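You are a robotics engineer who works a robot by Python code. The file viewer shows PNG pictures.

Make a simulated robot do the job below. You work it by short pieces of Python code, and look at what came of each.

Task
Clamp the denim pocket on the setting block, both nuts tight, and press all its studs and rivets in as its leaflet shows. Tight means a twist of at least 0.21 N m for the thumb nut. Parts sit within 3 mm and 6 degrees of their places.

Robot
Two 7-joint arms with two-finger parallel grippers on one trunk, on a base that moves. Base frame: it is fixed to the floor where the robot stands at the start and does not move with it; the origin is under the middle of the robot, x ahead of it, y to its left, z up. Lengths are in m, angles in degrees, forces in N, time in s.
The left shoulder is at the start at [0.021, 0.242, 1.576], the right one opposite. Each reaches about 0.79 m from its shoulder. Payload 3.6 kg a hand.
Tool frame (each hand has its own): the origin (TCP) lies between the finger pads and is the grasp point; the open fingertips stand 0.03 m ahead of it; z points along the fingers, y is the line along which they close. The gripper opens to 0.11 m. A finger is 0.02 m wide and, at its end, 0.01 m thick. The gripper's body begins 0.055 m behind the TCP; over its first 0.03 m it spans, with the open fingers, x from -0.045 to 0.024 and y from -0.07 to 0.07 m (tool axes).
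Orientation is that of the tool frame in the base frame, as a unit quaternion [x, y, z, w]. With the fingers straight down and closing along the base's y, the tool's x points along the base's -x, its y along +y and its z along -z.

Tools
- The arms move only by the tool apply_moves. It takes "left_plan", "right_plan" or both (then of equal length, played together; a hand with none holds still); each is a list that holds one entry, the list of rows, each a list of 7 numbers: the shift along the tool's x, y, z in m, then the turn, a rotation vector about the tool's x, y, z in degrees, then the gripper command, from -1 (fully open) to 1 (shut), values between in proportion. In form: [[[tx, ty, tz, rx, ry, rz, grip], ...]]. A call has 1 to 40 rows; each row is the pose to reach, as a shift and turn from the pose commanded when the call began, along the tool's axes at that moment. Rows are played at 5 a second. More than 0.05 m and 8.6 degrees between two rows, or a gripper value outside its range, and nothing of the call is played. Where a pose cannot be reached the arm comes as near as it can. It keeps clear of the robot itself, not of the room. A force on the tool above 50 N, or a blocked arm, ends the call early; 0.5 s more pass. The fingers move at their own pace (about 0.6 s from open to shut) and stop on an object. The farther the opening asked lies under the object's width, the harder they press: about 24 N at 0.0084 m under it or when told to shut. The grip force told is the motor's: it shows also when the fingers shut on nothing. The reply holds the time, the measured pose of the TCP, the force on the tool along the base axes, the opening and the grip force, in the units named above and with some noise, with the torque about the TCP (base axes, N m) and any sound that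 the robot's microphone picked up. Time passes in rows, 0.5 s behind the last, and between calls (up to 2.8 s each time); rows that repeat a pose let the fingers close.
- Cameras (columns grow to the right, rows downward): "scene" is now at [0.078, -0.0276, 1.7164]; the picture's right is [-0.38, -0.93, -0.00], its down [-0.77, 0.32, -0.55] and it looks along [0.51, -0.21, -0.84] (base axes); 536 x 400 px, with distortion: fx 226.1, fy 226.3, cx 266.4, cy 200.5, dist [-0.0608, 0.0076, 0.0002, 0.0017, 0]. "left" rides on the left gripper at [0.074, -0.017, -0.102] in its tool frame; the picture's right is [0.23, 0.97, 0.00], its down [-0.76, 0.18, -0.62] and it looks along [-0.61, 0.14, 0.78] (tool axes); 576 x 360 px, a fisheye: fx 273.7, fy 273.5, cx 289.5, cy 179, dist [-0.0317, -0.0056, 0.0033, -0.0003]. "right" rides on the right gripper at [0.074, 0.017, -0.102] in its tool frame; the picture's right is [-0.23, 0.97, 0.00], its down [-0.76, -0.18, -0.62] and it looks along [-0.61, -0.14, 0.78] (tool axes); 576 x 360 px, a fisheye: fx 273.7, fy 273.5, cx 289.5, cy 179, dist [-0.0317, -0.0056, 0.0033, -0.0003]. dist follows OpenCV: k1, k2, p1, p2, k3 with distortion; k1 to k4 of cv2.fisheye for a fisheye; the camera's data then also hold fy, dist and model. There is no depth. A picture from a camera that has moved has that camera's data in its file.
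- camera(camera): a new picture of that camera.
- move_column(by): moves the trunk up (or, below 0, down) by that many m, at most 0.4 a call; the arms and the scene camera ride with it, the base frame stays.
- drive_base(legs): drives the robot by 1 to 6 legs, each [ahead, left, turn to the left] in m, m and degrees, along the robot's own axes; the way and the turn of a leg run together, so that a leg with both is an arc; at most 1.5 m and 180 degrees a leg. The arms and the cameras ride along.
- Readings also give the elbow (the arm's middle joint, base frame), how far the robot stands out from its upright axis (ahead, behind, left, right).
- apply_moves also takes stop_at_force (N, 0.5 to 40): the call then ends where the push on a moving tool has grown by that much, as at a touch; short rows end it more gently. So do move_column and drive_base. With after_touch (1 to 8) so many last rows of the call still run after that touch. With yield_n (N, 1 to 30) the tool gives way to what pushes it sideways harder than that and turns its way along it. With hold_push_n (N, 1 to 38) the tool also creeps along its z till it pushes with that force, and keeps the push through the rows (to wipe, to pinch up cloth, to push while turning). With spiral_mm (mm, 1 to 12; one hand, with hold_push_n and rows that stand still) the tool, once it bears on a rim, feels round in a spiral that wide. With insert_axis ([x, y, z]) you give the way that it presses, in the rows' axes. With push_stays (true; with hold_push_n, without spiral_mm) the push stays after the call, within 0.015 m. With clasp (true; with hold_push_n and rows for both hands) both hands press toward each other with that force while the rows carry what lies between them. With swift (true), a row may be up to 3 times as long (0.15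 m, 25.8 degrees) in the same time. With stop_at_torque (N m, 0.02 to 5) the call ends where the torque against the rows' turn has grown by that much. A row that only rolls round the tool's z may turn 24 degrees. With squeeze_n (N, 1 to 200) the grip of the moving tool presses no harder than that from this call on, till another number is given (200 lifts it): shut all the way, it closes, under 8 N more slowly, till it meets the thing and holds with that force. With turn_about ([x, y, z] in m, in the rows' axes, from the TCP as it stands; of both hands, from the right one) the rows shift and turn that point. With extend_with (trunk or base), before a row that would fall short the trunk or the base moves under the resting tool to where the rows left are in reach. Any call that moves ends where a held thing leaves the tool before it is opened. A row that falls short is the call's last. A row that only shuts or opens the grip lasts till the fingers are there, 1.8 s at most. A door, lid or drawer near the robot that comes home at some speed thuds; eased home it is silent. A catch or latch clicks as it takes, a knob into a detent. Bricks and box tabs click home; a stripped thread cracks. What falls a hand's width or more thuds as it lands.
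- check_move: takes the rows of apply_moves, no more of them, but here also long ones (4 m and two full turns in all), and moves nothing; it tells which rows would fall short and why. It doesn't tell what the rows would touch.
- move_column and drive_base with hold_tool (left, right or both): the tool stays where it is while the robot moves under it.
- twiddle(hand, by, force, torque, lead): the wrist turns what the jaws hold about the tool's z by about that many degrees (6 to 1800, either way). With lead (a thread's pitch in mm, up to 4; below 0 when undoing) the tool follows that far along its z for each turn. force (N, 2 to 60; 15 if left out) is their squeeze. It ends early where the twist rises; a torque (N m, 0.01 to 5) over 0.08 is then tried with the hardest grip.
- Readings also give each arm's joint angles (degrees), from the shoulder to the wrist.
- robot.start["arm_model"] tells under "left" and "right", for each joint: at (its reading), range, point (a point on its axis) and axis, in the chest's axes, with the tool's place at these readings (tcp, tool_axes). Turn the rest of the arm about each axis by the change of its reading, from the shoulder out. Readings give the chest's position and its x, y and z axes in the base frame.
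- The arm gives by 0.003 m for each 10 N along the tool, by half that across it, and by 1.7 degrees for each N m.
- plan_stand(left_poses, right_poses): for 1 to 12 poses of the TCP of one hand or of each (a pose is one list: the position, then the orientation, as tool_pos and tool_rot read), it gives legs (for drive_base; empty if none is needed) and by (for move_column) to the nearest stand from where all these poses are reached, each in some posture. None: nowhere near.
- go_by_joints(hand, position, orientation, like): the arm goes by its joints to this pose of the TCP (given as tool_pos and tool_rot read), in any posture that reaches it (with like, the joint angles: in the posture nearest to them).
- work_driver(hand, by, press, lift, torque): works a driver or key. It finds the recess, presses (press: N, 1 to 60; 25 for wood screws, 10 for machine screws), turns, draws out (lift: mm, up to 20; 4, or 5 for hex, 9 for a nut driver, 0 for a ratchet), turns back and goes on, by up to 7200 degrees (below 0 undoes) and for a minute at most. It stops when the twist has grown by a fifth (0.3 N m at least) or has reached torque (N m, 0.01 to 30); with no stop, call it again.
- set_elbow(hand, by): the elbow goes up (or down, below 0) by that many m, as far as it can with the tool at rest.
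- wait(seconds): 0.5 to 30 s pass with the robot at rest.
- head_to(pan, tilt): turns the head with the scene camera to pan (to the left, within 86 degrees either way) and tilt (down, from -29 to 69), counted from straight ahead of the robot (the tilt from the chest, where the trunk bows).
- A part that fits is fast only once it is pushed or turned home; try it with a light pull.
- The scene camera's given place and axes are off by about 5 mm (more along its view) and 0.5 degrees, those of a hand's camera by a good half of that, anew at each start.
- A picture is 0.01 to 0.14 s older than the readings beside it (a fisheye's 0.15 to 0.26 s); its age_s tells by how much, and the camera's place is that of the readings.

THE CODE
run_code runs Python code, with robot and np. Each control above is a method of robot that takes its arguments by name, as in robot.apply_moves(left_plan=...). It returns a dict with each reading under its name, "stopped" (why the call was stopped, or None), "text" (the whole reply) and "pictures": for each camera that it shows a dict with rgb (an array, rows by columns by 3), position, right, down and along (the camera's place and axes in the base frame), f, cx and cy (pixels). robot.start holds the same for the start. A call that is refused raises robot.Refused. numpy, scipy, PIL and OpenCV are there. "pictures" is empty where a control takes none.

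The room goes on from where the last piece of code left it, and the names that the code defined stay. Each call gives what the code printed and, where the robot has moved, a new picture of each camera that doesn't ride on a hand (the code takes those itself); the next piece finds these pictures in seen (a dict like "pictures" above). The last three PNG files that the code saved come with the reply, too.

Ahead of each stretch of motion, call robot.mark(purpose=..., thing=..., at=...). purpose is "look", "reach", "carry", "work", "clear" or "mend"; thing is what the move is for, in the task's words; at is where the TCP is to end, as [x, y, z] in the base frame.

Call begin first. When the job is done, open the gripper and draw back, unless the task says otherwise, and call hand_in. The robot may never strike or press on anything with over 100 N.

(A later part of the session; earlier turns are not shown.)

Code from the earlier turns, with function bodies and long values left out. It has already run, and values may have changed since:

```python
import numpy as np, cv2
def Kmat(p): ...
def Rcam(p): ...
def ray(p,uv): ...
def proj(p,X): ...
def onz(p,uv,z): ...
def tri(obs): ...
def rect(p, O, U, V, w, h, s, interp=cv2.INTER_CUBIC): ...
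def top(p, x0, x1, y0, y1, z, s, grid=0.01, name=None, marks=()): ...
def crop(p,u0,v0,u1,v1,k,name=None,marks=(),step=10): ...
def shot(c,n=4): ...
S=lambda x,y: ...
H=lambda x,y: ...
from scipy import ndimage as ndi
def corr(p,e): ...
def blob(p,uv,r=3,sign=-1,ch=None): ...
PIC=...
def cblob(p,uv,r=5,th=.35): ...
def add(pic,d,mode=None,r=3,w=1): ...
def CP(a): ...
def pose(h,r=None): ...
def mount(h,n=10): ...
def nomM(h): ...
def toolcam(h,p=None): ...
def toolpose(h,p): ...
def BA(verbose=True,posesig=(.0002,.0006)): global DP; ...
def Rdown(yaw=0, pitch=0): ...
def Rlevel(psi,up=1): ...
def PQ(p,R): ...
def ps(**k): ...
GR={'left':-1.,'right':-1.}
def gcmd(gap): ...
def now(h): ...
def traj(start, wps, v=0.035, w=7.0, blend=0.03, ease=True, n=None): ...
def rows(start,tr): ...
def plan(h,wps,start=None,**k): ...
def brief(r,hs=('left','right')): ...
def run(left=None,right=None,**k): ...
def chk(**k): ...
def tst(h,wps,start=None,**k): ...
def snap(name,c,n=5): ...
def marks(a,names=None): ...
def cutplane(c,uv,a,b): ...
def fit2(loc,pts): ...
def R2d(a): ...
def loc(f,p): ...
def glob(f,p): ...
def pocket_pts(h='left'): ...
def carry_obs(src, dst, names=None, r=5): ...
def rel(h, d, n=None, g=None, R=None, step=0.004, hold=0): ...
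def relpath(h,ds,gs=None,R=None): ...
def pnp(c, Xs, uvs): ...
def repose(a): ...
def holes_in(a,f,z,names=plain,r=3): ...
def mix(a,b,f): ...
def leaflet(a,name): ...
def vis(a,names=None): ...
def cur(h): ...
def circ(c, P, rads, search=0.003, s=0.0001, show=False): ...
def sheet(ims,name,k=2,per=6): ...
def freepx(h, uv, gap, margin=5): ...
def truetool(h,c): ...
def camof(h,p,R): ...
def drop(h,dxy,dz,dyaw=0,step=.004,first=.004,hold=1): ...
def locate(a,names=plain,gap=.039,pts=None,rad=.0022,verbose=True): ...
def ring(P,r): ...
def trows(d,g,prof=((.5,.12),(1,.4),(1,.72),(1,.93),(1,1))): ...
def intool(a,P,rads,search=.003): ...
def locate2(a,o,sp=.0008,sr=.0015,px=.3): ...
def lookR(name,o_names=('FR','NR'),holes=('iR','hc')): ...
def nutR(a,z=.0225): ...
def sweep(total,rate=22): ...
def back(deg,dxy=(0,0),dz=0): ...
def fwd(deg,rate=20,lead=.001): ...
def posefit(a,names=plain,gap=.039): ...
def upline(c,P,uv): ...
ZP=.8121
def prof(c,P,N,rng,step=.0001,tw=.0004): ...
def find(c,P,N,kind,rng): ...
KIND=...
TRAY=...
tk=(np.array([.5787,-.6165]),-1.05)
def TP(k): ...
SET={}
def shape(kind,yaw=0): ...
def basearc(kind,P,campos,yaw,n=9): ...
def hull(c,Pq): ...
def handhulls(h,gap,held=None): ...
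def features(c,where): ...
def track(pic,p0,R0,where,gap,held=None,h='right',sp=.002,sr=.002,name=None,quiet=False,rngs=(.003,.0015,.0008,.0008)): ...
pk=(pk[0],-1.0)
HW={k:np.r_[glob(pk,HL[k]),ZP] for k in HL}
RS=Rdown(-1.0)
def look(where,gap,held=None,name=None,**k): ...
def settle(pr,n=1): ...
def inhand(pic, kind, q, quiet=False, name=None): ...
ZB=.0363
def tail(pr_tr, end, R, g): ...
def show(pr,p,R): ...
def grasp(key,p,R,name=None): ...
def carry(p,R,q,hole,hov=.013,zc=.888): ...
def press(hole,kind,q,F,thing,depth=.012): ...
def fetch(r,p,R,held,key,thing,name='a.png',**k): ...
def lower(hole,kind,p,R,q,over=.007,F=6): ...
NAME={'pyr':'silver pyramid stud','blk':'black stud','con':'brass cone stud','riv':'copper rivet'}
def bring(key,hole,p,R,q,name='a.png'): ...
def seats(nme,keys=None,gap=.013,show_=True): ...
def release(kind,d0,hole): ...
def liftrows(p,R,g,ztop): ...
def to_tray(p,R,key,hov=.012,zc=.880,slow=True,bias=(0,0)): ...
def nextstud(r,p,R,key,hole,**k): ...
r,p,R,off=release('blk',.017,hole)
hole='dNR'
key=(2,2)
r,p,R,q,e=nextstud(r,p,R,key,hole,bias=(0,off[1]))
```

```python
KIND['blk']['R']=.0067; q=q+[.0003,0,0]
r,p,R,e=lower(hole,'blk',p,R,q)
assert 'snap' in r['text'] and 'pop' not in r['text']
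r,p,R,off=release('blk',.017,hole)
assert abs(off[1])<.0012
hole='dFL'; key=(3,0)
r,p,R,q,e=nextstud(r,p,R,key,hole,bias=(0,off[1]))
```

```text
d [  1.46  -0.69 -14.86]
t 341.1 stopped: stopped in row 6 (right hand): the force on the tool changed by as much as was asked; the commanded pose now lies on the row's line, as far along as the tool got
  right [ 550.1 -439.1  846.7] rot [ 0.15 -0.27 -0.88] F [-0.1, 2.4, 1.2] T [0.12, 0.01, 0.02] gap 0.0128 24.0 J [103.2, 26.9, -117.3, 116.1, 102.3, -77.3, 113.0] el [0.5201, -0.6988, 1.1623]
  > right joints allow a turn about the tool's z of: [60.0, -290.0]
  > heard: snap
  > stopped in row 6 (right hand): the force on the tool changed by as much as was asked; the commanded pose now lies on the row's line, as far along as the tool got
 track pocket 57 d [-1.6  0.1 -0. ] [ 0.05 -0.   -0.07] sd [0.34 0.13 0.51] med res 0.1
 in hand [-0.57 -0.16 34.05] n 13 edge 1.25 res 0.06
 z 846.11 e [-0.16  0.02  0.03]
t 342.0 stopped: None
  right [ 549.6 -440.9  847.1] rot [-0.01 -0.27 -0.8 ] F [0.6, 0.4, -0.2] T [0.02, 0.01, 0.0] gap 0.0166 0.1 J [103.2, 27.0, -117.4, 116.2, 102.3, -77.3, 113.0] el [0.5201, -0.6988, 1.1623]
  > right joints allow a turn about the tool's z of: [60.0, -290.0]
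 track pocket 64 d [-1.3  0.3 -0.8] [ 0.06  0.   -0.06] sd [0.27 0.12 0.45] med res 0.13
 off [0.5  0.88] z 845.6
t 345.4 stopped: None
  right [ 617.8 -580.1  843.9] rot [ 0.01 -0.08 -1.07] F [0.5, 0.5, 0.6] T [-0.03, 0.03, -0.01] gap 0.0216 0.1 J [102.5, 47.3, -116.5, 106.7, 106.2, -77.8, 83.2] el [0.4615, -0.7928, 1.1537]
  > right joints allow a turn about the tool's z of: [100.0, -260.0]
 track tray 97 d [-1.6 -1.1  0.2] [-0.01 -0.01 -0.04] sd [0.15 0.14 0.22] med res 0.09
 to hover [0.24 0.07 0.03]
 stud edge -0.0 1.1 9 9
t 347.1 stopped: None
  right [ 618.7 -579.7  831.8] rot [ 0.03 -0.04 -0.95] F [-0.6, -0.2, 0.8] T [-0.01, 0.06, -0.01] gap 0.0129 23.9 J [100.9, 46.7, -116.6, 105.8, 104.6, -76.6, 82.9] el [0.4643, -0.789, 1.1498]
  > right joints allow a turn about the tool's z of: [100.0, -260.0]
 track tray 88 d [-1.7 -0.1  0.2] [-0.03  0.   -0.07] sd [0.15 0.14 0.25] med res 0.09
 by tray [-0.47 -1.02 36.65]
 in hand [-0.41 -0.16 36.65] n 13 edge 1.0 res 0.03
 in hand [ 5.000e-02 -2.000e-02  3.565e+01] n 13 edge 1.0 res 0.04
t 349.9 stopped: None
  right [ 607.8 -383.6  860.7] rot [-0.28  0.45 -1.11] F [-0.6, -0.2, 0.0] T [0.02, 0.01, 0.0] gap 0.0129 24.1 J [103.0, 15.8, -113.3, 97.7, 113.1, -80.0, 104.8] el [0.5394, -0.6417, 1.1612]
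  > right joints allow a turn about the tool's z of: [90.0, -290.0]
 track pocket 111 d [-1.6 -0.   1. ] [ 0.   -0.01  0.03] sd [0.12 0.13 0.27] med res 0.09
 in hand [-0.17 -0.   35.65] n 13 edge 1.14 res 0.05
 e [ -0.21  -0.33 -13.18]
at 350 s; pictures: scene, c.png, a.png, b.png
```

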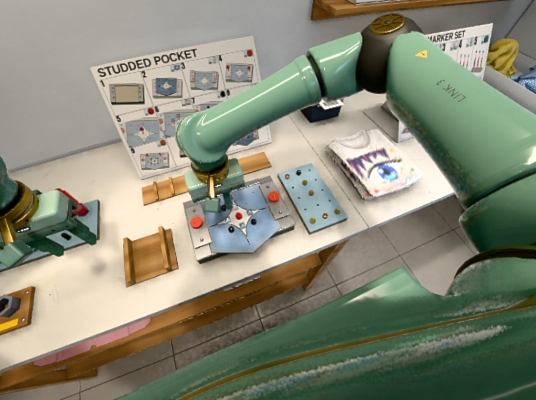

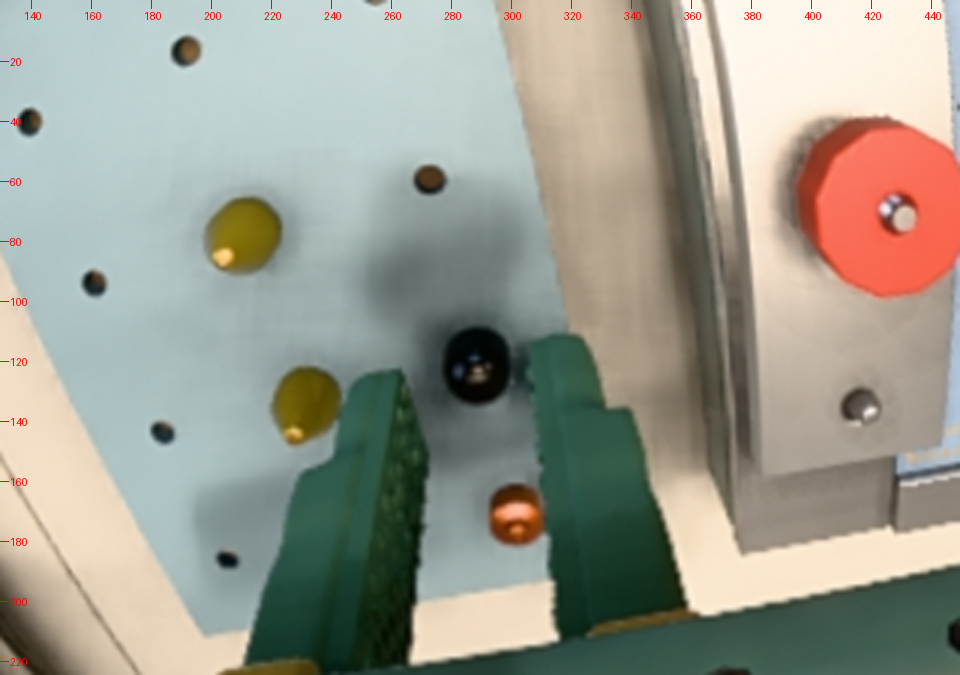

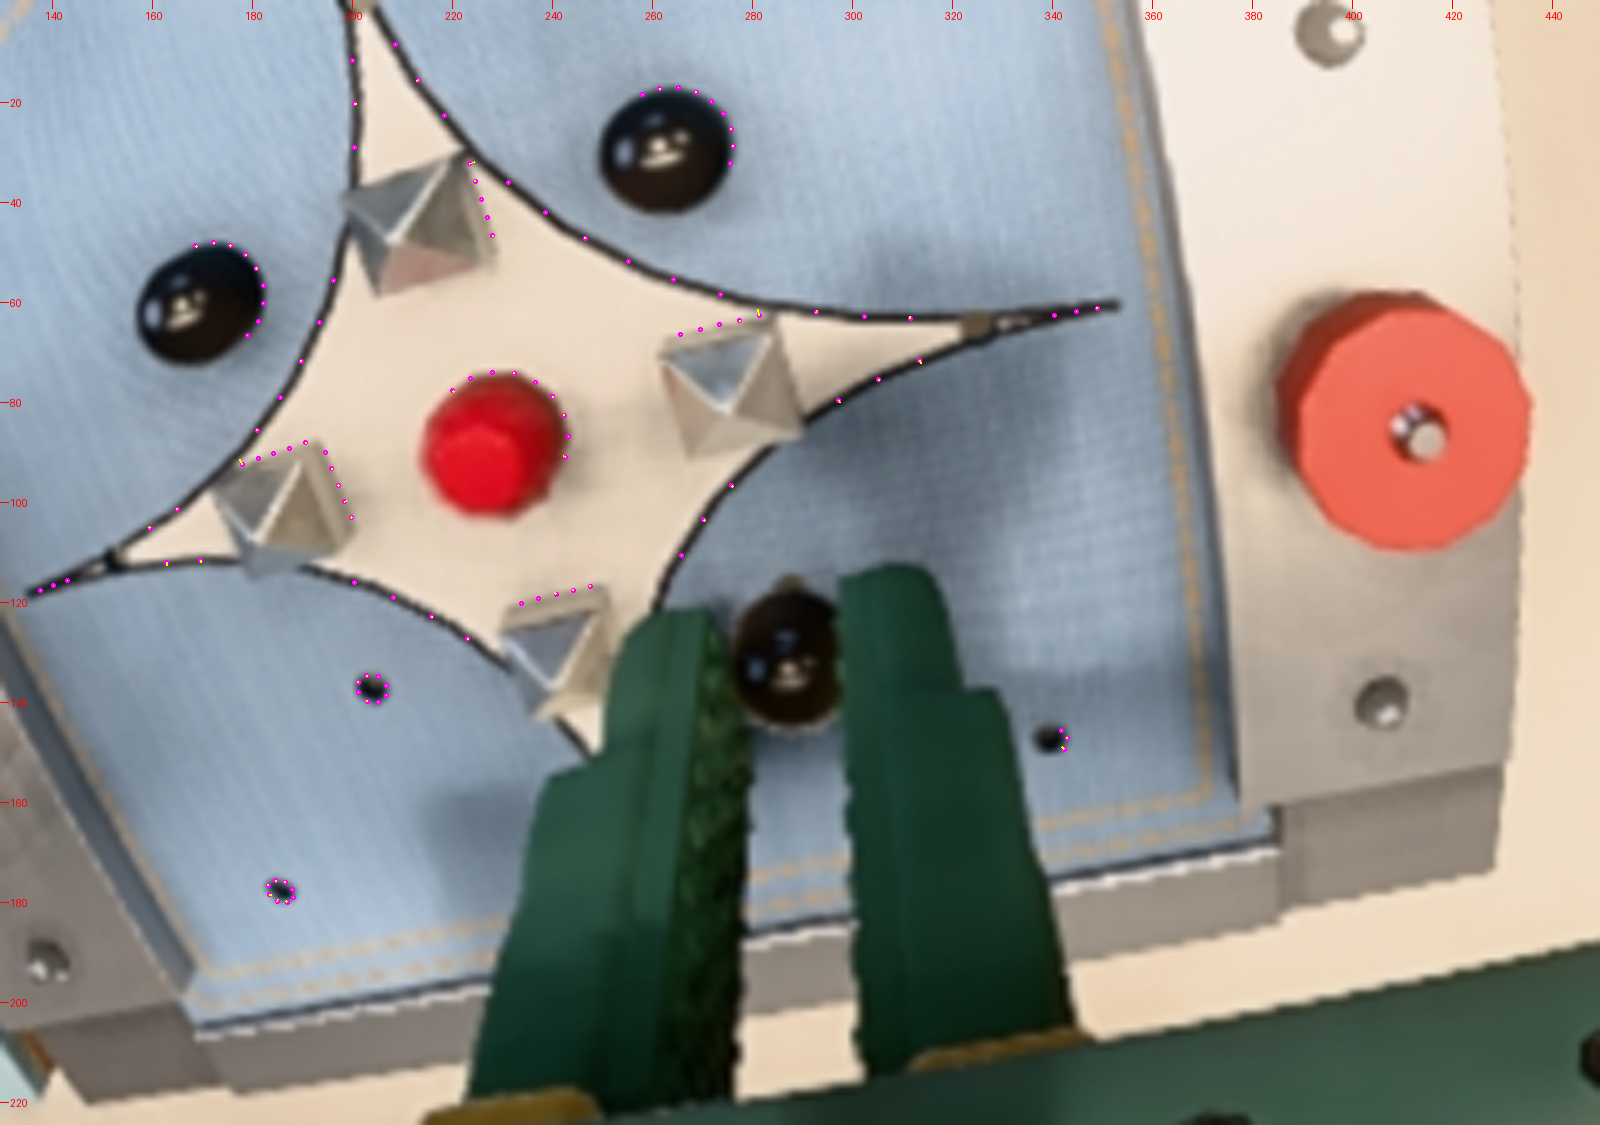

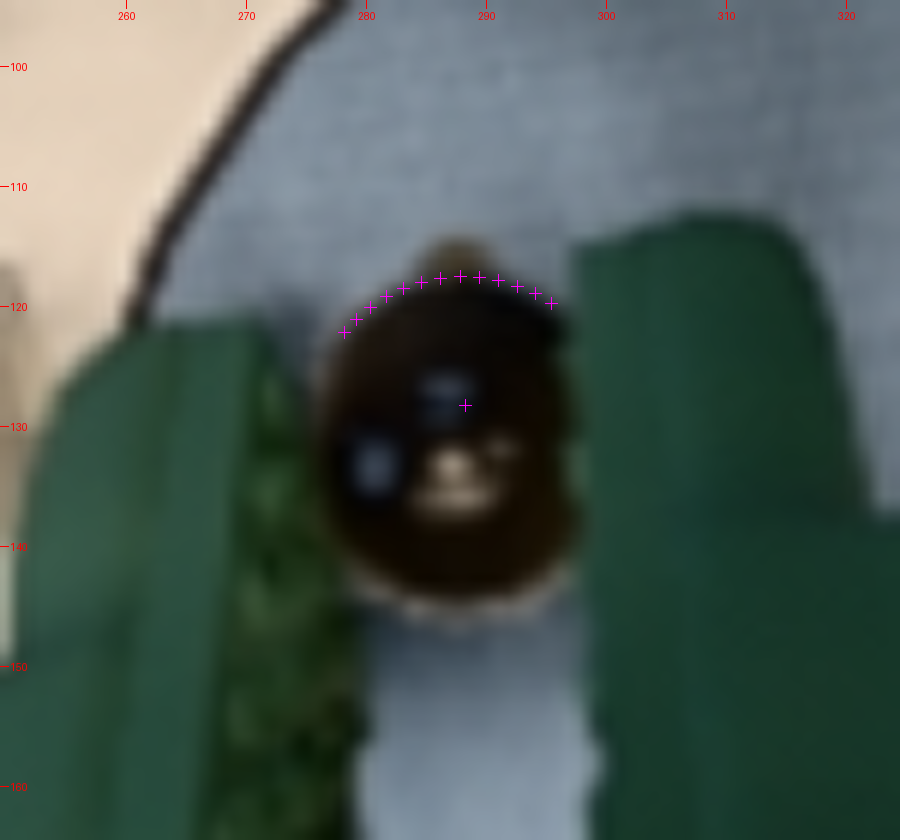

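```python
r,p,R,e=lower(hole,'blk',p,R,q)
assert 'snap' in r['text'] and 'pop' not in r['text']
r,p,R,off=release('blk',.017,hole)
assert abs(off[1])<.0013
hole='dFR'; key=(4,1)
r,p,R,q,e=nextstud(r,p,R,key,hole,bias=(0,off[1]))
```

```text
d [ -0.48  -0.48 -13.18]
t 351.9 stopped: stopped in row 7 (right hand): the force on the tool changed by as much as was asked; the commanded pose now lies on the row's line, as far along as the tool got
  right [ 607.1 -383.6  847.2] rot [-0.11 -0.22 -1.08] F [1.0, -2.0, 1.9] T [-0.05, -0.01, 0.01] gap 0.0129 24.3 J [101.5, 15.7, -113.9, 97.5, 110.3, -78.6, 105.1] el [0.5387, -0.6393, 1.1549]
  > right joints allow a turn about the tool's z of: [90.0, -290.0]
  > heard: snap
  > stopped in row 7 (right hand): the force on the tool changed by as much as was asked; the commanded pose now lies on the row's line, as far along as the tool got
 track pocket 111 d [-1.4 -0.3  0.4] [0.   0.01 0.04] sd [0.11 0.12 0.24] med res 0.08
 in hand [ 0.   -0.26 35.65] n 13 edge 1.32 res 0.04
 z 847.38 e [-0.05  0.17  0.37]
t 353.0 stopped: None
  right [ 606.6 -384.   847. ] rot [-0.11 -0.14 -1.11] F [0.4, 0.7, 0.0] T [-0.01, -0.02, -0.02] gap 0.0174 0.1 J [101.5, 15.8, -113.9, 97.6, 110.3, -78.6, 105.1] el [0.5387, -0.6393, 1.1549]
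  > right joints allow a turn about the tool's z of: [90.0, -290.0]
  > heard: pop
Traceback (most recent call last):
  File "code132", line 3, in <module>
    r,p,R,off=release('blk',.017,hole)
              ~~~~~~~^^^^^^^^^^^^^^^^^
  File "code124", line 6, in release
    assert r['right_finger_gap']>d0-.001 and 'pop' not in r['text']
           ^^^^^^^^^^^^^^^^^^^^^^^^^^^^^^^^^^^^^^^^^^^^^^^^^^^^^^^^
AssertionError
at 353 s; pictures: scene, c.png
```

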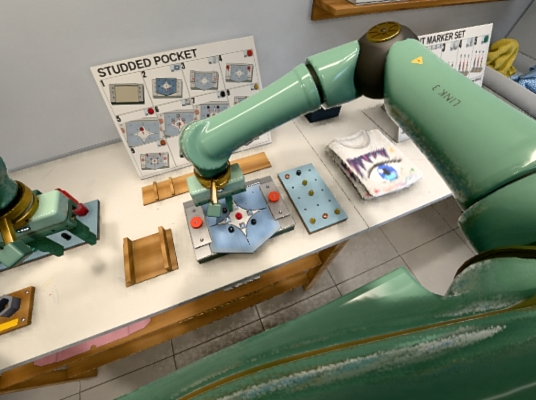

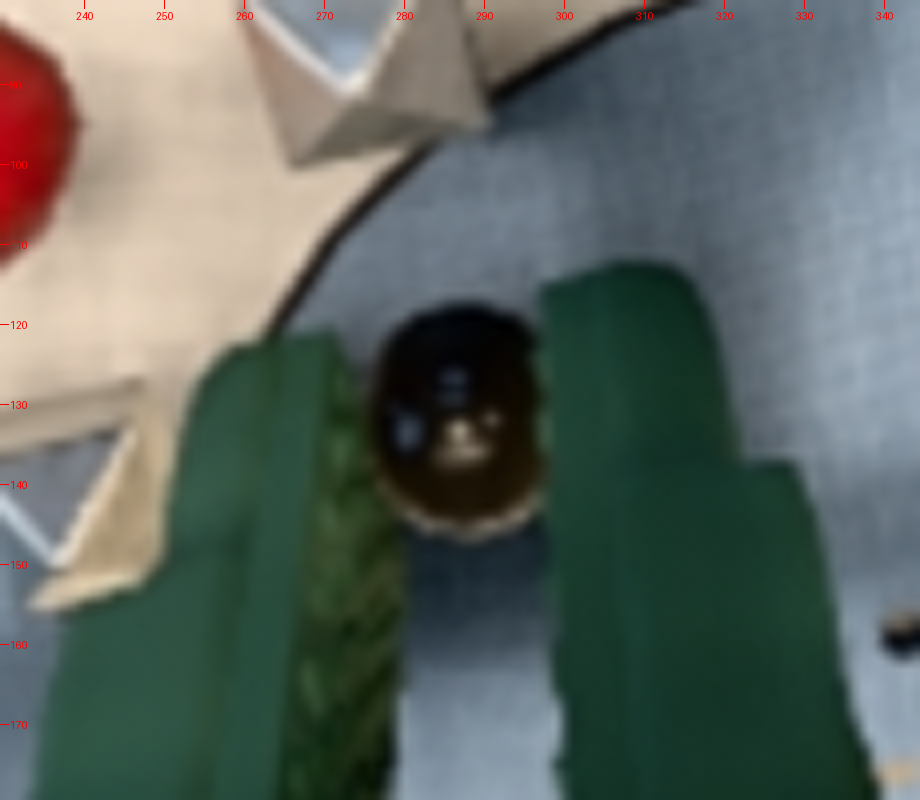

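```python
p,R,c,p0,R0=look('pocket',.0174); off=(HW[hole]-p)[:2]; print(off*1e3,p*1e3)
mk3=[]
for k in('iF','dFL'): mk3+=list(proj(c,shape(SET[k],pk[1])[:(8 if k=='iF' else 24)]+HW[k]))
crop(c,215,95,335,175,12,'a.png',marks=mk3)
pl=snap('Lx3','left',6); crop(pl,0,20,100,120,10,'b.png')
print(r['text'])
```

```text
track pocket 111 d [-2.1 -0.1 -0.2] [-0.02 -0.03  0.02] sd [0.11 0.12 0.27] med res 0.09
[1.04440238 0.22389407] [ 604.78014122 -384.42718113  846.86969888]
clock: 351.9
left_tool_pos: [0.5888, -0.0904, 0.9327]
left_tool_rot: [0.0, 1.0, 0.002, 0.0]
left_contact_force: [0.7, -0.7, 0.0]
left_ft_torque: [0.0, 0.0, 0.01]
left_finger_gap: 0.0525
left_finger_force: 0.1
left_joint angles: [114.4, 54.7, -114.4, 118.8, 117.4, -89.5, 88.7]
left_elbow: [0.4317, 0.1398, 1.1971]
right_tool_pos: [0.6071, -0.3839, 0.8468]
right_tool_rot: [0.009, 1.0, 0.0, 0.003]
right_contact_force: [1.0, -2.0, 1.9]
right_ft_torque: [-0.05, -0.01, 0.01]
right_finger_gap: 0.0129
right_finger_force: 24.3
right_joint angles: [101.5, 15.7, -113.9, 97.5, 110.3, -78.6, 105.1]
right_elbow: [0.5387, -0.6393, 1.1549]
right joints allow a turn about the tool's z of: [90.0, -290.0]
trunk travel left (down, up): [-0.273, 0.49]
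robot x, y, heading: [0.1482, -0.3433, -0.2]
stands out: [0.509, 0.309, 0.553, 0.367]
chest position: [0.2122, -0.3389, 1.1606]
chest axes: [[0.9849, -0.0024, -0.1732], [0.0025, 1.0, 0.0], [0.1732, -0.0004, 0.9849]]
head pan, tilt: [-22.2, 56.7]
heard: snap
stopped in row 7 (right hand): the force on the tool changed by as much as was asked; the commanded pose now lies on the row's line, as far along as the tool got
at 353 s; pictures: a.png, b.png
```

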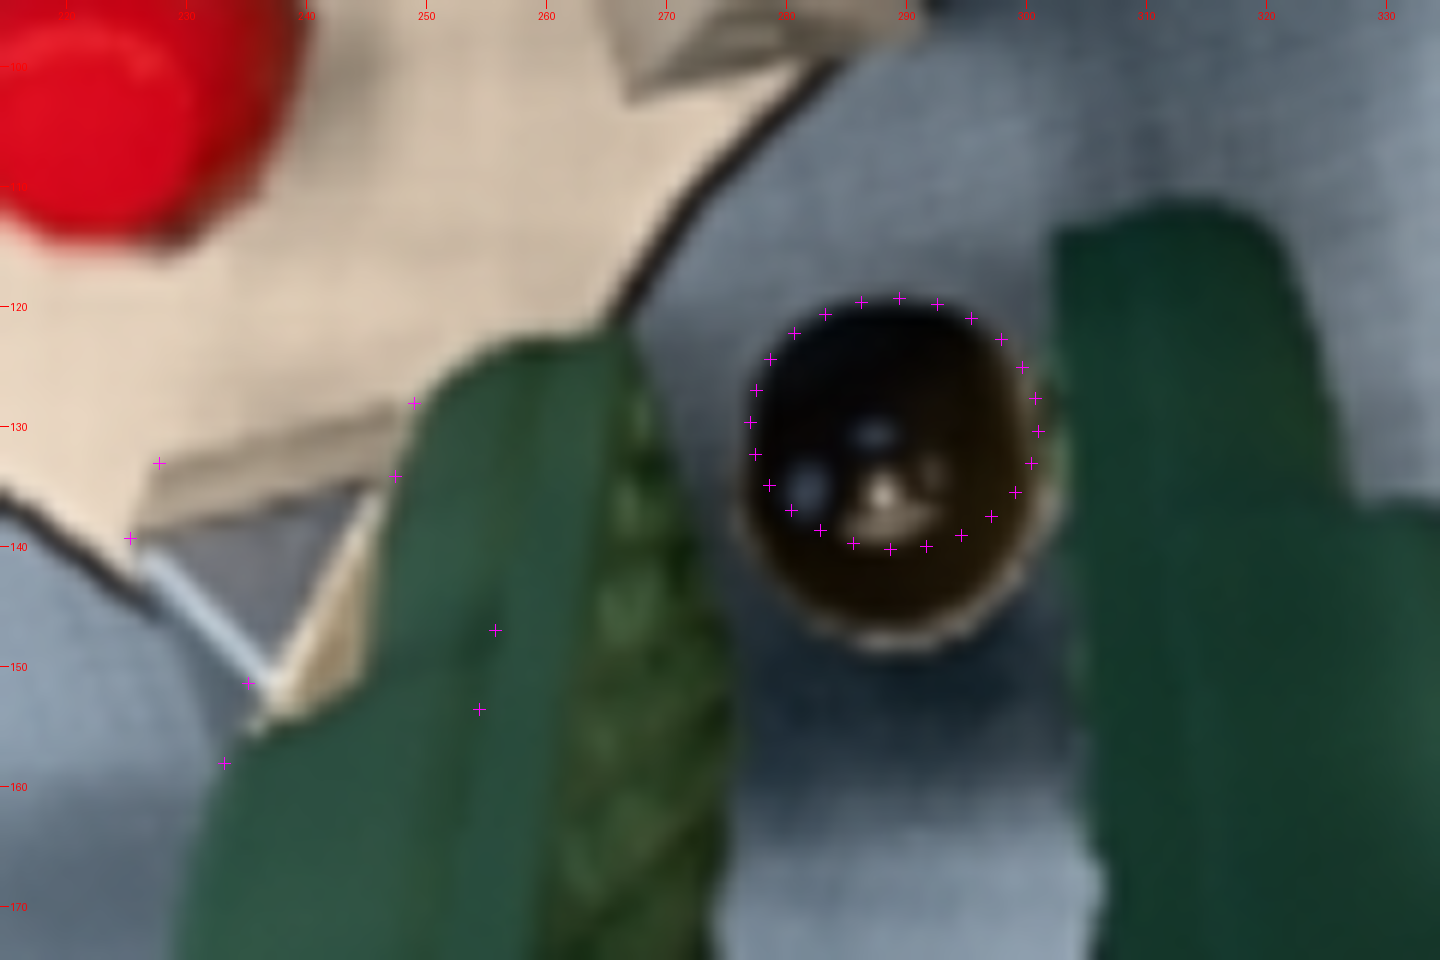

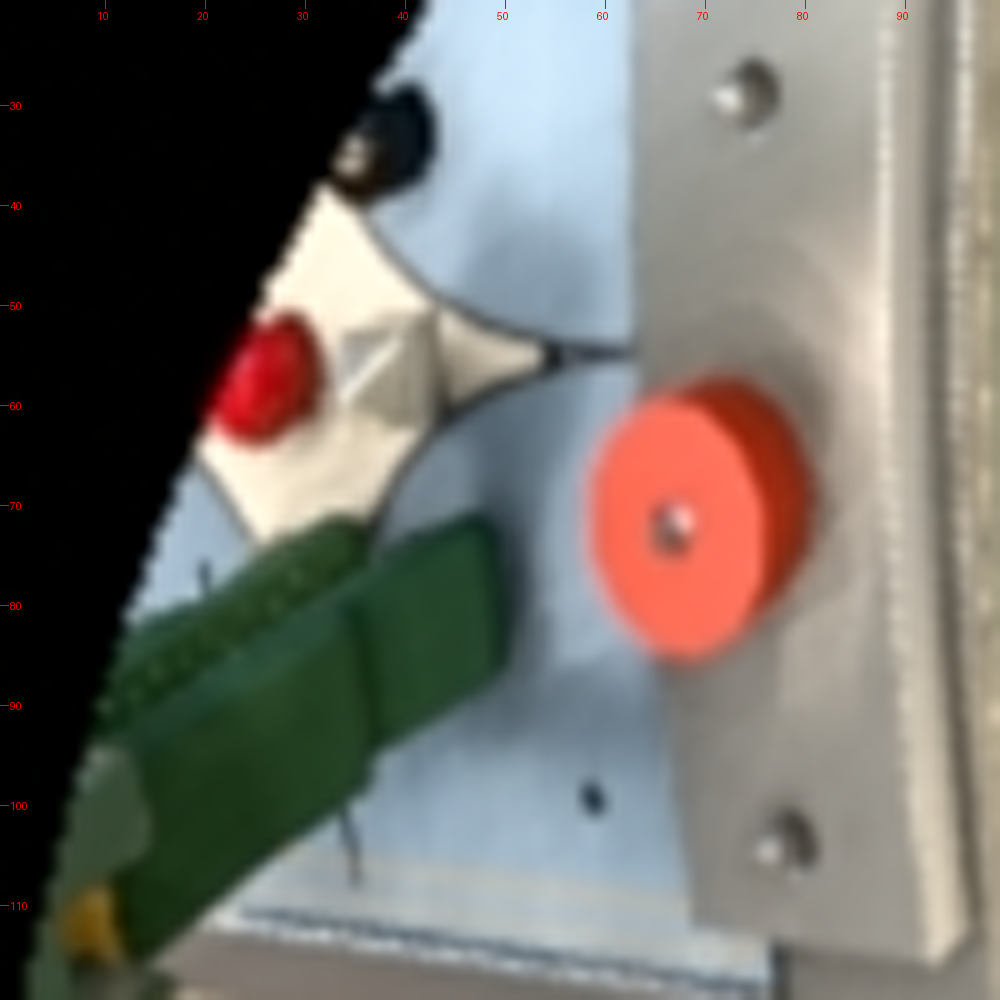

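```python
def fgap(pic):
    im=pic['rgb'].astype(float); g=(im[...,1]-im[...,0])/(im.sum(2)+30); L=im.mean(2); out=[]
    for v0,v1,u0,u1 in((116,122,292,310),):
        pr_=L[v0:v1,u0:u1].mean(0); pr_=ndi.zoom(pr_,10,order=3); d=np.gradient(pr_); out.append(u0+np.argmin(d)*(u1-u0-1)/(len(pr_)-1))
    return out
for nme in list(PIC)[-36:]:
    cn,pic=PIC[nme]
    if cn!='right': continue
    pp,_=toolpose('right',pic); print(nme,(pp*1e3).round(0),np.round(fgap(pic),2),pic['age_s'])
```

```text
R64 [ 550. -412.  847.] [296.65] 0.2
R65 [ 543. -616.  842.] [295.04] 0.222
R66 [ 542. -615.  831.] [296.84] 0.226
R67 [ 580. -382.  858.] [296.75] 0.205
R68 [ 579. -384.  846.] [296.75] 0.197
R69 [ 542. -652.  843.] [295.13] 0.227
R70 [ 542. -651.  831.] [296.75] 0.201
R71 [ 577. -439.  861.] [296.75] 0.214
R72 [ 578. -440.  849.] [296.84] 0.216
R73 [ 580. -439.  847.] [298.17] 0.202
R74 [ 580. -388.  864.] [308.24] 0.201
R75 [ 582. -387.  857.] [292.85] 0.204
R76 [ 578. -413.  857.] [292.85] 0.22
R77 [ 618. -653.  845.] [295.32] 0.198
R78 [ 617. -653.  831.] [296.94] 0.205
R79 [ 607. -413.  862.] [296.75] 0.202
R80 [ 607. -413.  847.] [296.75] 0.207
R81 [ 608. -413.  847.] [303.59] 0.227
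R82 [ 580. -582.  846.] [292.66] 0.226
R83 [ 582. -580.  832.] [298.46] 0.217
R84 [ 550. -382.  862.] [296.94] 0.228
R85 [ 552. -384.  848.] [296.94] 0.207
R86 [ 552. -384.  848.] [302.45] 0.226
R87 [ 580. -652.  846.] [292.66] 0.221
R88 [ 579. -653.  832.] [296.94] 0.228
R89 [ 548. -438.  860.] [296.94] 0.207
R90 [ 550. -439.  847.] [298.17] 0.214
R91 [ 550. -441.  847.] [292.66] 0.218
R92 [ 618. -580.  844.] [302.16] 0.215
R93 [ 619. -580.  832.] [306.15] 0.205
R94 [ 608. -384.  861.] [297.13] 0.217
R95 [ 607. -384.  847.] [297.22] 0.225
R96 [ 607. -384.  847.] [302.35] 0.229
at 353 s; pictures: none, as the robot has not moved
```

```python
def toppress(k,p,R,thing,dy,H,opened):
    g0=GR['right']; zt=ZP+.0319+H+.0055; tgt=np.r_[HW[k][:2]+[0,dy],zt]; d=(tgt-p)[:2]
    tr=liftrows(p,R,g0,zt) if opened else [(p+[0,0,.003],R,1.)]
    tr+=[(np.r_[p[:2]+d*.2,zt+.002],RS,g0 if opened else 1.),(np.r_[p[:2]+d*.7,zt+.002],RS,1.),(tgt,RS,1.)]
    robot.mark(purpose='mend',thing=thing,at=[float(x) for x in tgt-[0,0,.0055]])
    r1=run(right=rows((p,R),tr))
    r=run(right=[[0,0,z,0,0,0,1] for z in(.002,.0045,.0065,.0082,.010,.0117,.0134,.015)],stop_at_force=7)
    p,R,c,p0,R0=look('pocket',0.); print((HW[k]-p)*1e3, 'tip over cloth',(p[2]-.0319-ZP)*1e3); crop(c,190,20,385,180,6,'a.png')
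    return r,p,R
r,p,R=toppress('iF',p,R,'silver pyramid stud',.003,.0135,True)
```

```text
t 354.9 stopped: None
  right [ 607.1 -409.9  864.6] rot [ 0.28  0.27 -1.07] F [0.2, 0.7, 0.6] T [-0.01, 0.0, -0.02] gap 0.0 16.7 J [103.7, 20.6, -113.6, 101.3, 112.0, -79.6, 103.5] el [0.5343, -0.6668, 1.1666]
  > right joints allow a turn about the tool's z of: [90.0, -290.0]
t 356.6 stopped: stopped in row 6 (right hand): the force on the tool changed by as much as was asked; the commanded pose now lies on the row's line, as far along as the tool got
  right [ 608.8 -410.1  857.6] rot [ 0.13  0.23 -1.08] F [0.3, -1.6, 2.8] T [-0.07, -0.04, -0.01] gap 0.0 17.0 J [102.9, 20.4, -113.8, 100.6, 111.2, -79.2, 103.2] el [0.532, -0.663, 1.1599]
  > right joints allow a turn about the tool's z of: [90.0, -290.0]
  > heard: snap
  > stopped in row 6 (right hand): the force on the tool changed by as much as was asked; the commanded pose now lies on the row's line, as far along as the tool got
 track pocket 112 d [-1.6  0.1  0.6] [ 0.01 -0.03 -0.01] sd [0.11 0.11 0.24] med res 0.09
[ -1.70989117  -2.73318997 -45.3150002 ] tip over cloth 13.415000195205252
at 357 s; pictures: scene, a.png
```

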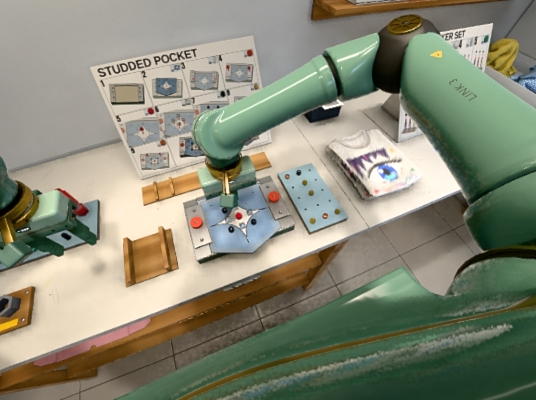

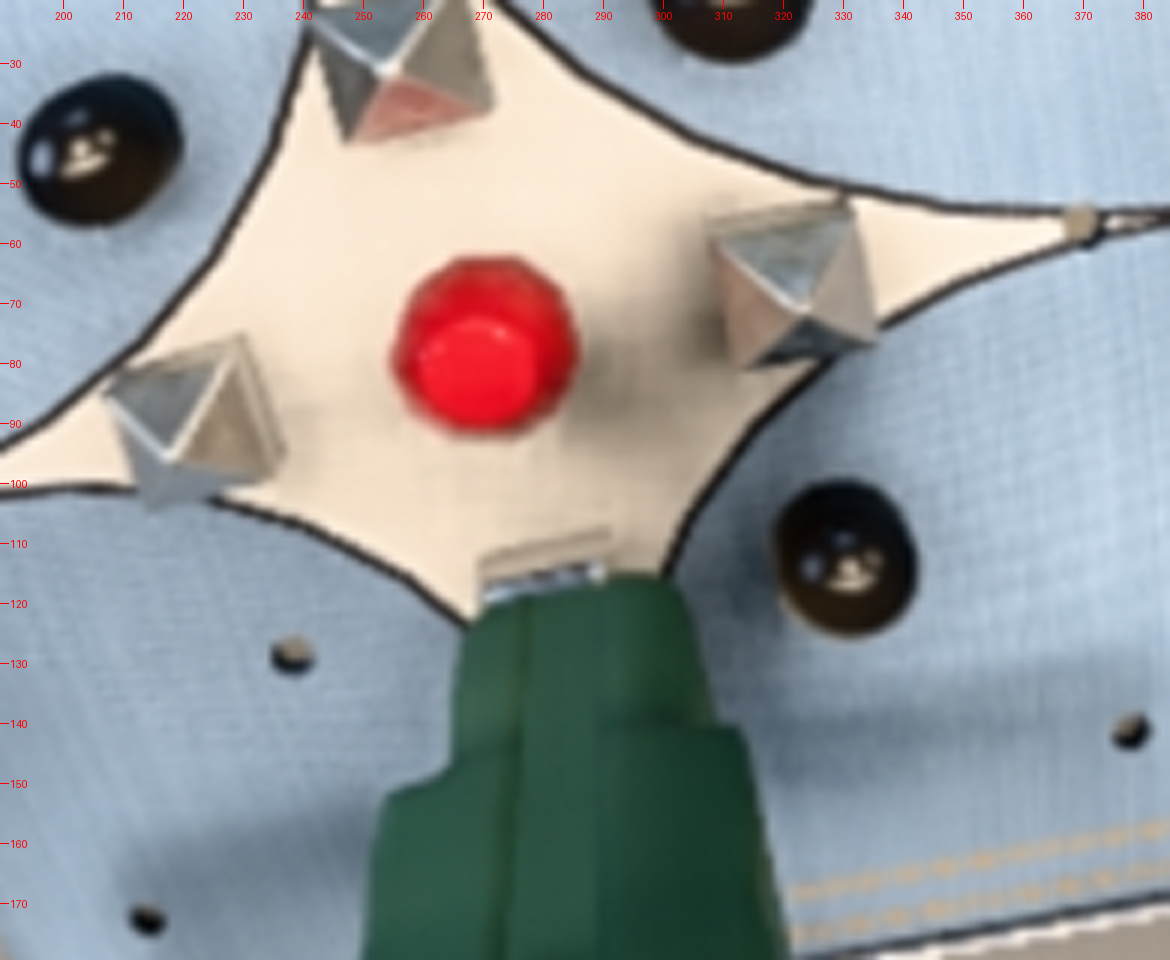

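```python
hole='dFR'; key=(4,1)
r,p,R,q,e=nextstud(r,p,R,key,hole,slow=False)
```

```text
t 360.1 stopped: None
  right [ 655.3 -617.6  844.4] rot [ 0.28 -0.14 -0.88] F [-0.8, -0.1, 0.3] T [-0.03, 0.05, 0.0] gap 0.0217 0.0 J [100.1, 48.6, -112.9, 96.8, 109.9, -79.4, 71.9] el [0.4583, -0.7999, 1.147]
  > right joints allow a turn about the tool's z of: [110.0, -250.0]
 track tray 73 d [-0.7 -1.5 -0.8] [-0.   -0.01 -0.01] sd [0.15 0.14 0.25] med res 0.09
 to hover [0.09 0.59 0.21]
 stud edge -0.0 1.09 9 9
t 361.8 stopped: None
  right [ 656.  -617.8  832.8] rot [-0.36 -0.3  -0.93] F [-0.1, 0.6, 0.3] T [0.0, 0.01, -0.06] gap 0.0125 24.0 J [98.8, 47.8, -113.2, 96.1, 108.2, -78.5, 72.3] el [0.4597, -0.7943, 1.1413]
  > right joints allow a turn about the tool's z of: [110.0, -250.0]
 track tray 71 d [-2.2 -0.1  0.1] [-0.02 -0.02 -0.01] sd [0.14 0.14 0.23] med res 0.09
 by tray [-0.35 -0.3  37.18]
 in hand [-0.8  -0.36 37.18] n 13 edge 0.97 res 0.02
 in hand [-0.32 -0.23 36.18] n 13 edge 0.98 res 0.02
t 364.6 stopped: None
  right [ 606.6 -439.5  861.7] rot [ 0.08  0.48 -1.42] F [-0.3, 0.5, 0.2] T [0.03, 0.0, 0.01] gap 0.0125 24.2 J [103.8, 25.8, -113.9, 104.3, 111.0, -79.9, 101.9] el [0.5264, -0.6939, 1.1616]
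  > right joints allow a turn about the tool's z of: [90.0, -280.0]
 track pocket 103 d [-2.5  1.1  0.5] [0.01 0.   0.02] sd [0.13 0.12 0.3 ] med res 0.09
 in hand [-0.59 -0.28 36.18] n 13 edge 1.12 res 0.07
 e [ -0.47  -1.93 -13.68]
at 365 s; pictures: scene, c.png, a.png, b.png
```

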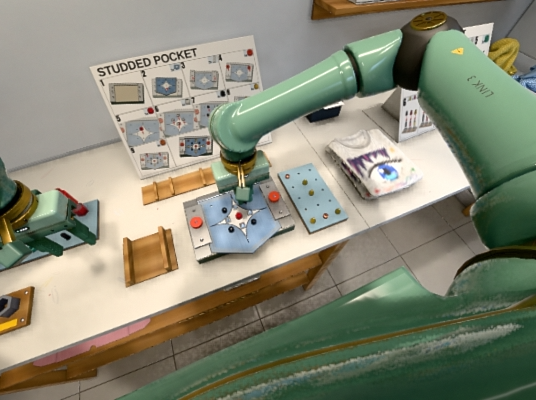

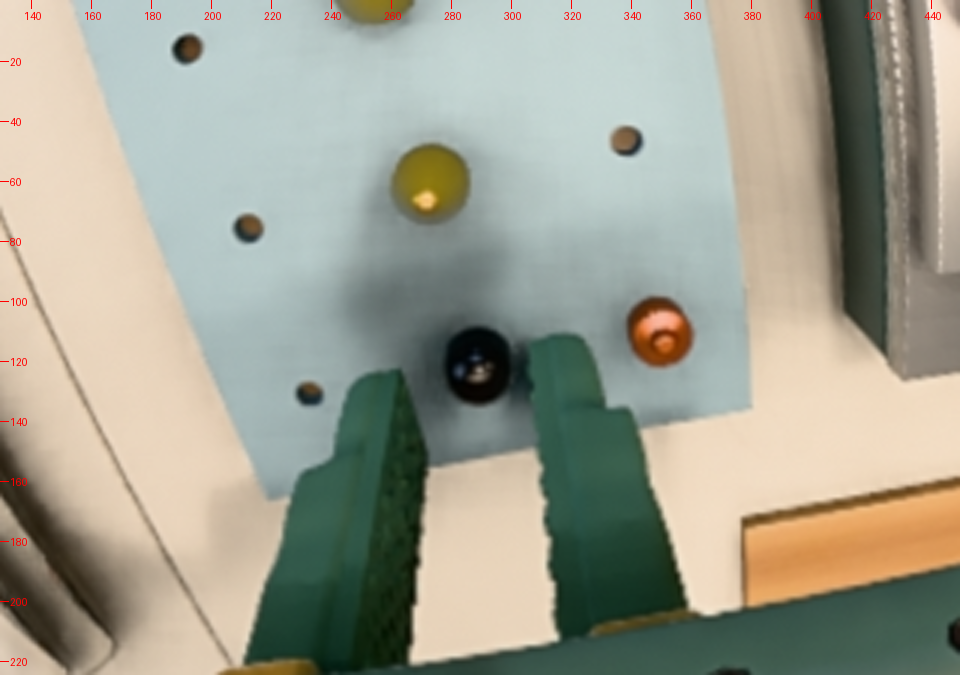

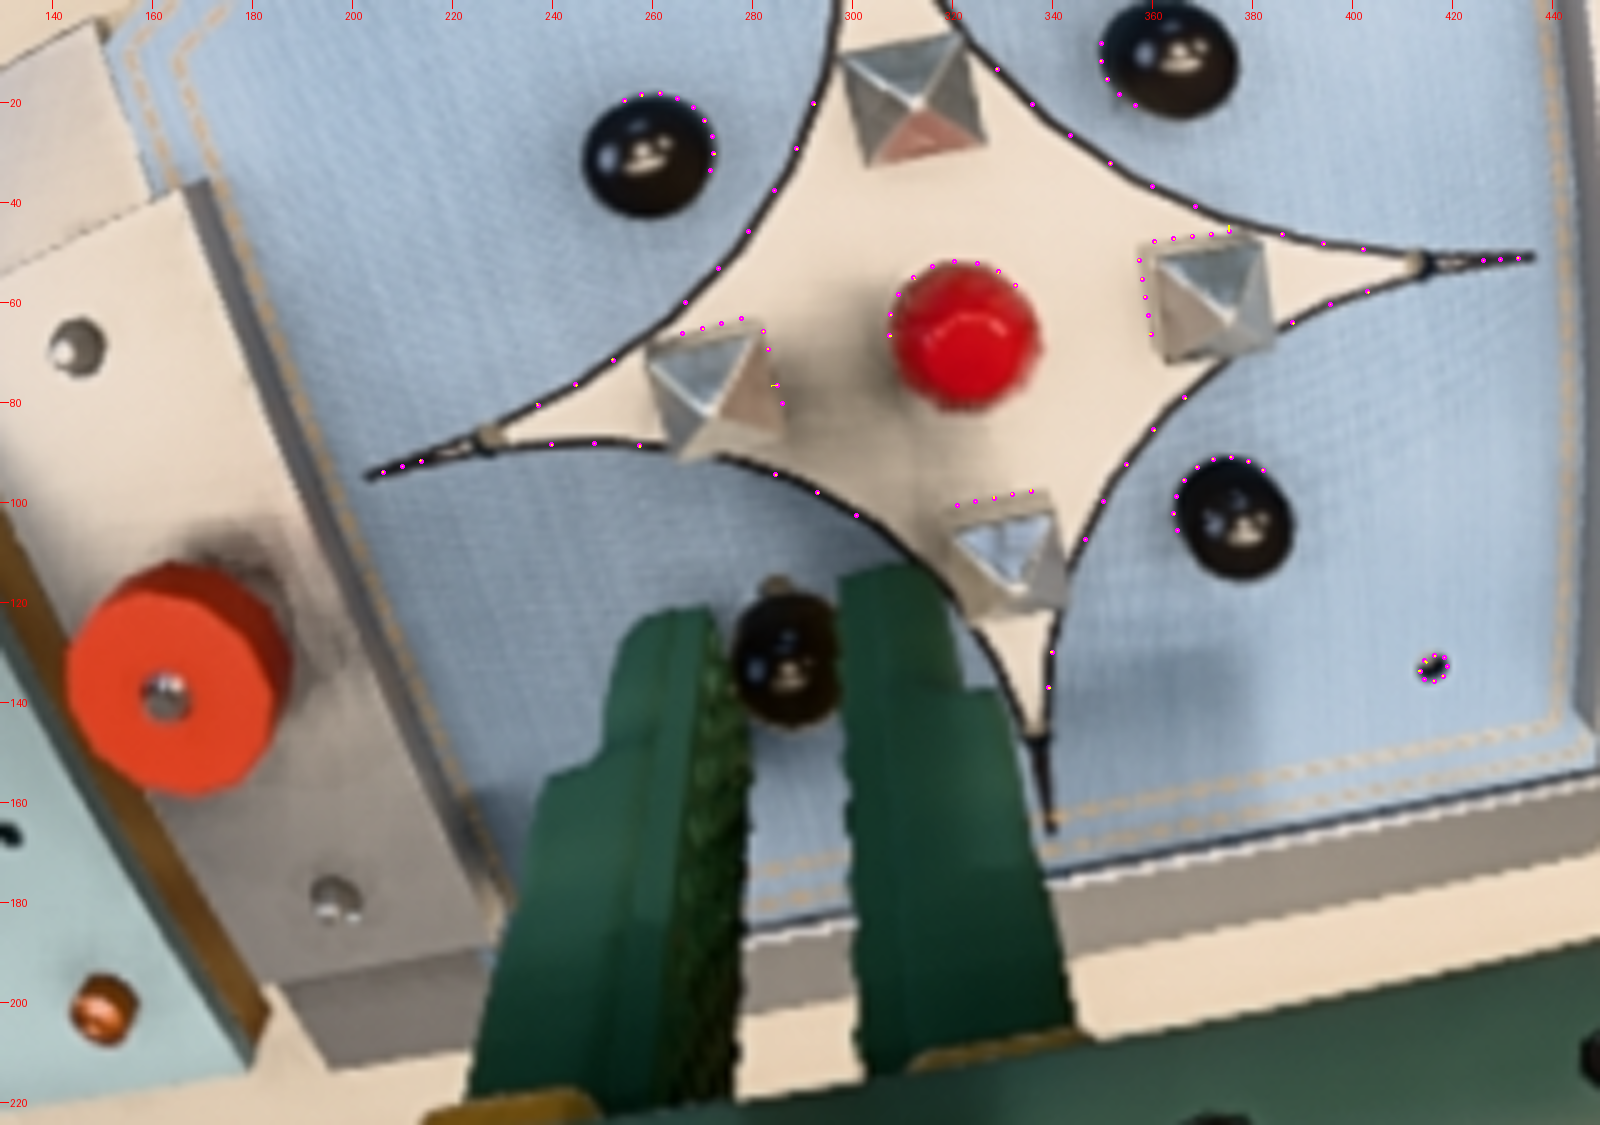

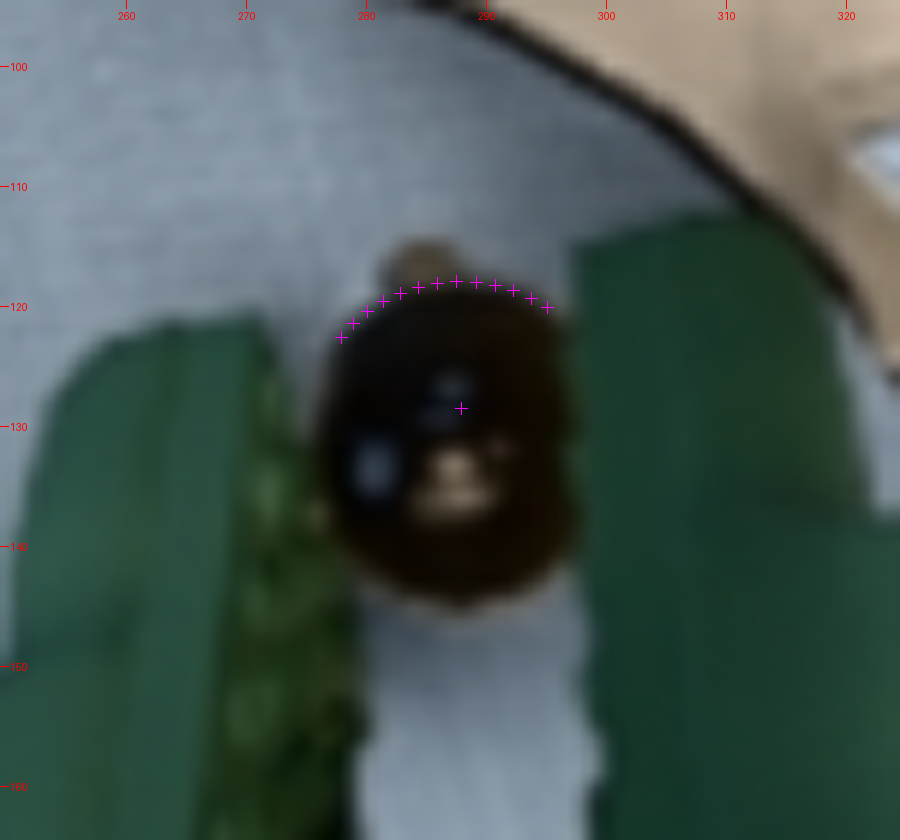

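```python
r,p,R,e=lower(hole,'blk',p,R,q)
assert 'snap' in r['text'] and 'pop' not in r['text']
r,p,R,off=release('blk',r['right_finger_gap']+.0047,hole)
assert abs(off[1])<.0013
hole='oN'; key=(0,0)
r,p,R,q,e=nextstud(r,p,R,key,hole,bias=(0,off[1]))
```

```text
d [ -0.77  -1.82 -13.68]
t 366.7 stopped: stopped in row 8 (right hand): the force on the tool changed by as much as was asked; the commanded pose now lies on the row's line, as far along as the tool got
  right [ 606.  -440.7  849.2] rot [ 0.27 -0.08 -0.83] F [-0.1, 1.9, 1.9] T [0.09, 0.0, 0.02] gap 0.0125 23.8 J [102.1, 25.8, -114.3, 104.1, 108.1, -78.6, 101.6] el [0.5242, -0.6951, 1.1508]
  > right joints allow a turn about the tool's z of: [90.0, -280.0]
  > heard: snap
  > stopped in row 8 (right hand): the force on the tool changed by as much as was asked; the commanded pose now lies on the row's line, as far along as the tool got
 track pocket 98 d [-1.9  0.2 -0.5] [ 0.03  0.   -0.08] sd [0.12 0.1  0.29] med res 0.09
 in hand [-0.39 -0.29 36.18] n 13 edge 1.28 res 0.04
 z 847.86 e [-0.2  -0.03  0.42]
t 367.3 stopped: None
  right [ 606.4 -441.8  847.9] rot [ 0.1  -0.53 -0.93] F [0.0, 0.0, 0.7] T [-0.03, 0.0, 0.01] gap 0.0172 0.0 J [102.1, 25.9, -114.5, 104.4, 107.5, -78.6, 102.1] el [0.5251, -0.6937, 1.1554]
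  > right joints allow a turn about the tool's z of: [90.0, -280.0]
 track pocket 104 d [-1.7 -0.5  0.2] [ 0.02 -0.01 -0.02] sd [0.11 0.1  0.27] med res 0.09
 off [0.56 1.47] z 847.2
Traceback (most recent call last):
  File "code137", line 4, in <module>
    assert abs(off[1])<.0013
           ^^^^^^^^^^^^^^^^^
AssertionError
at 367 s; pictures: scene, c.png, b.png
```

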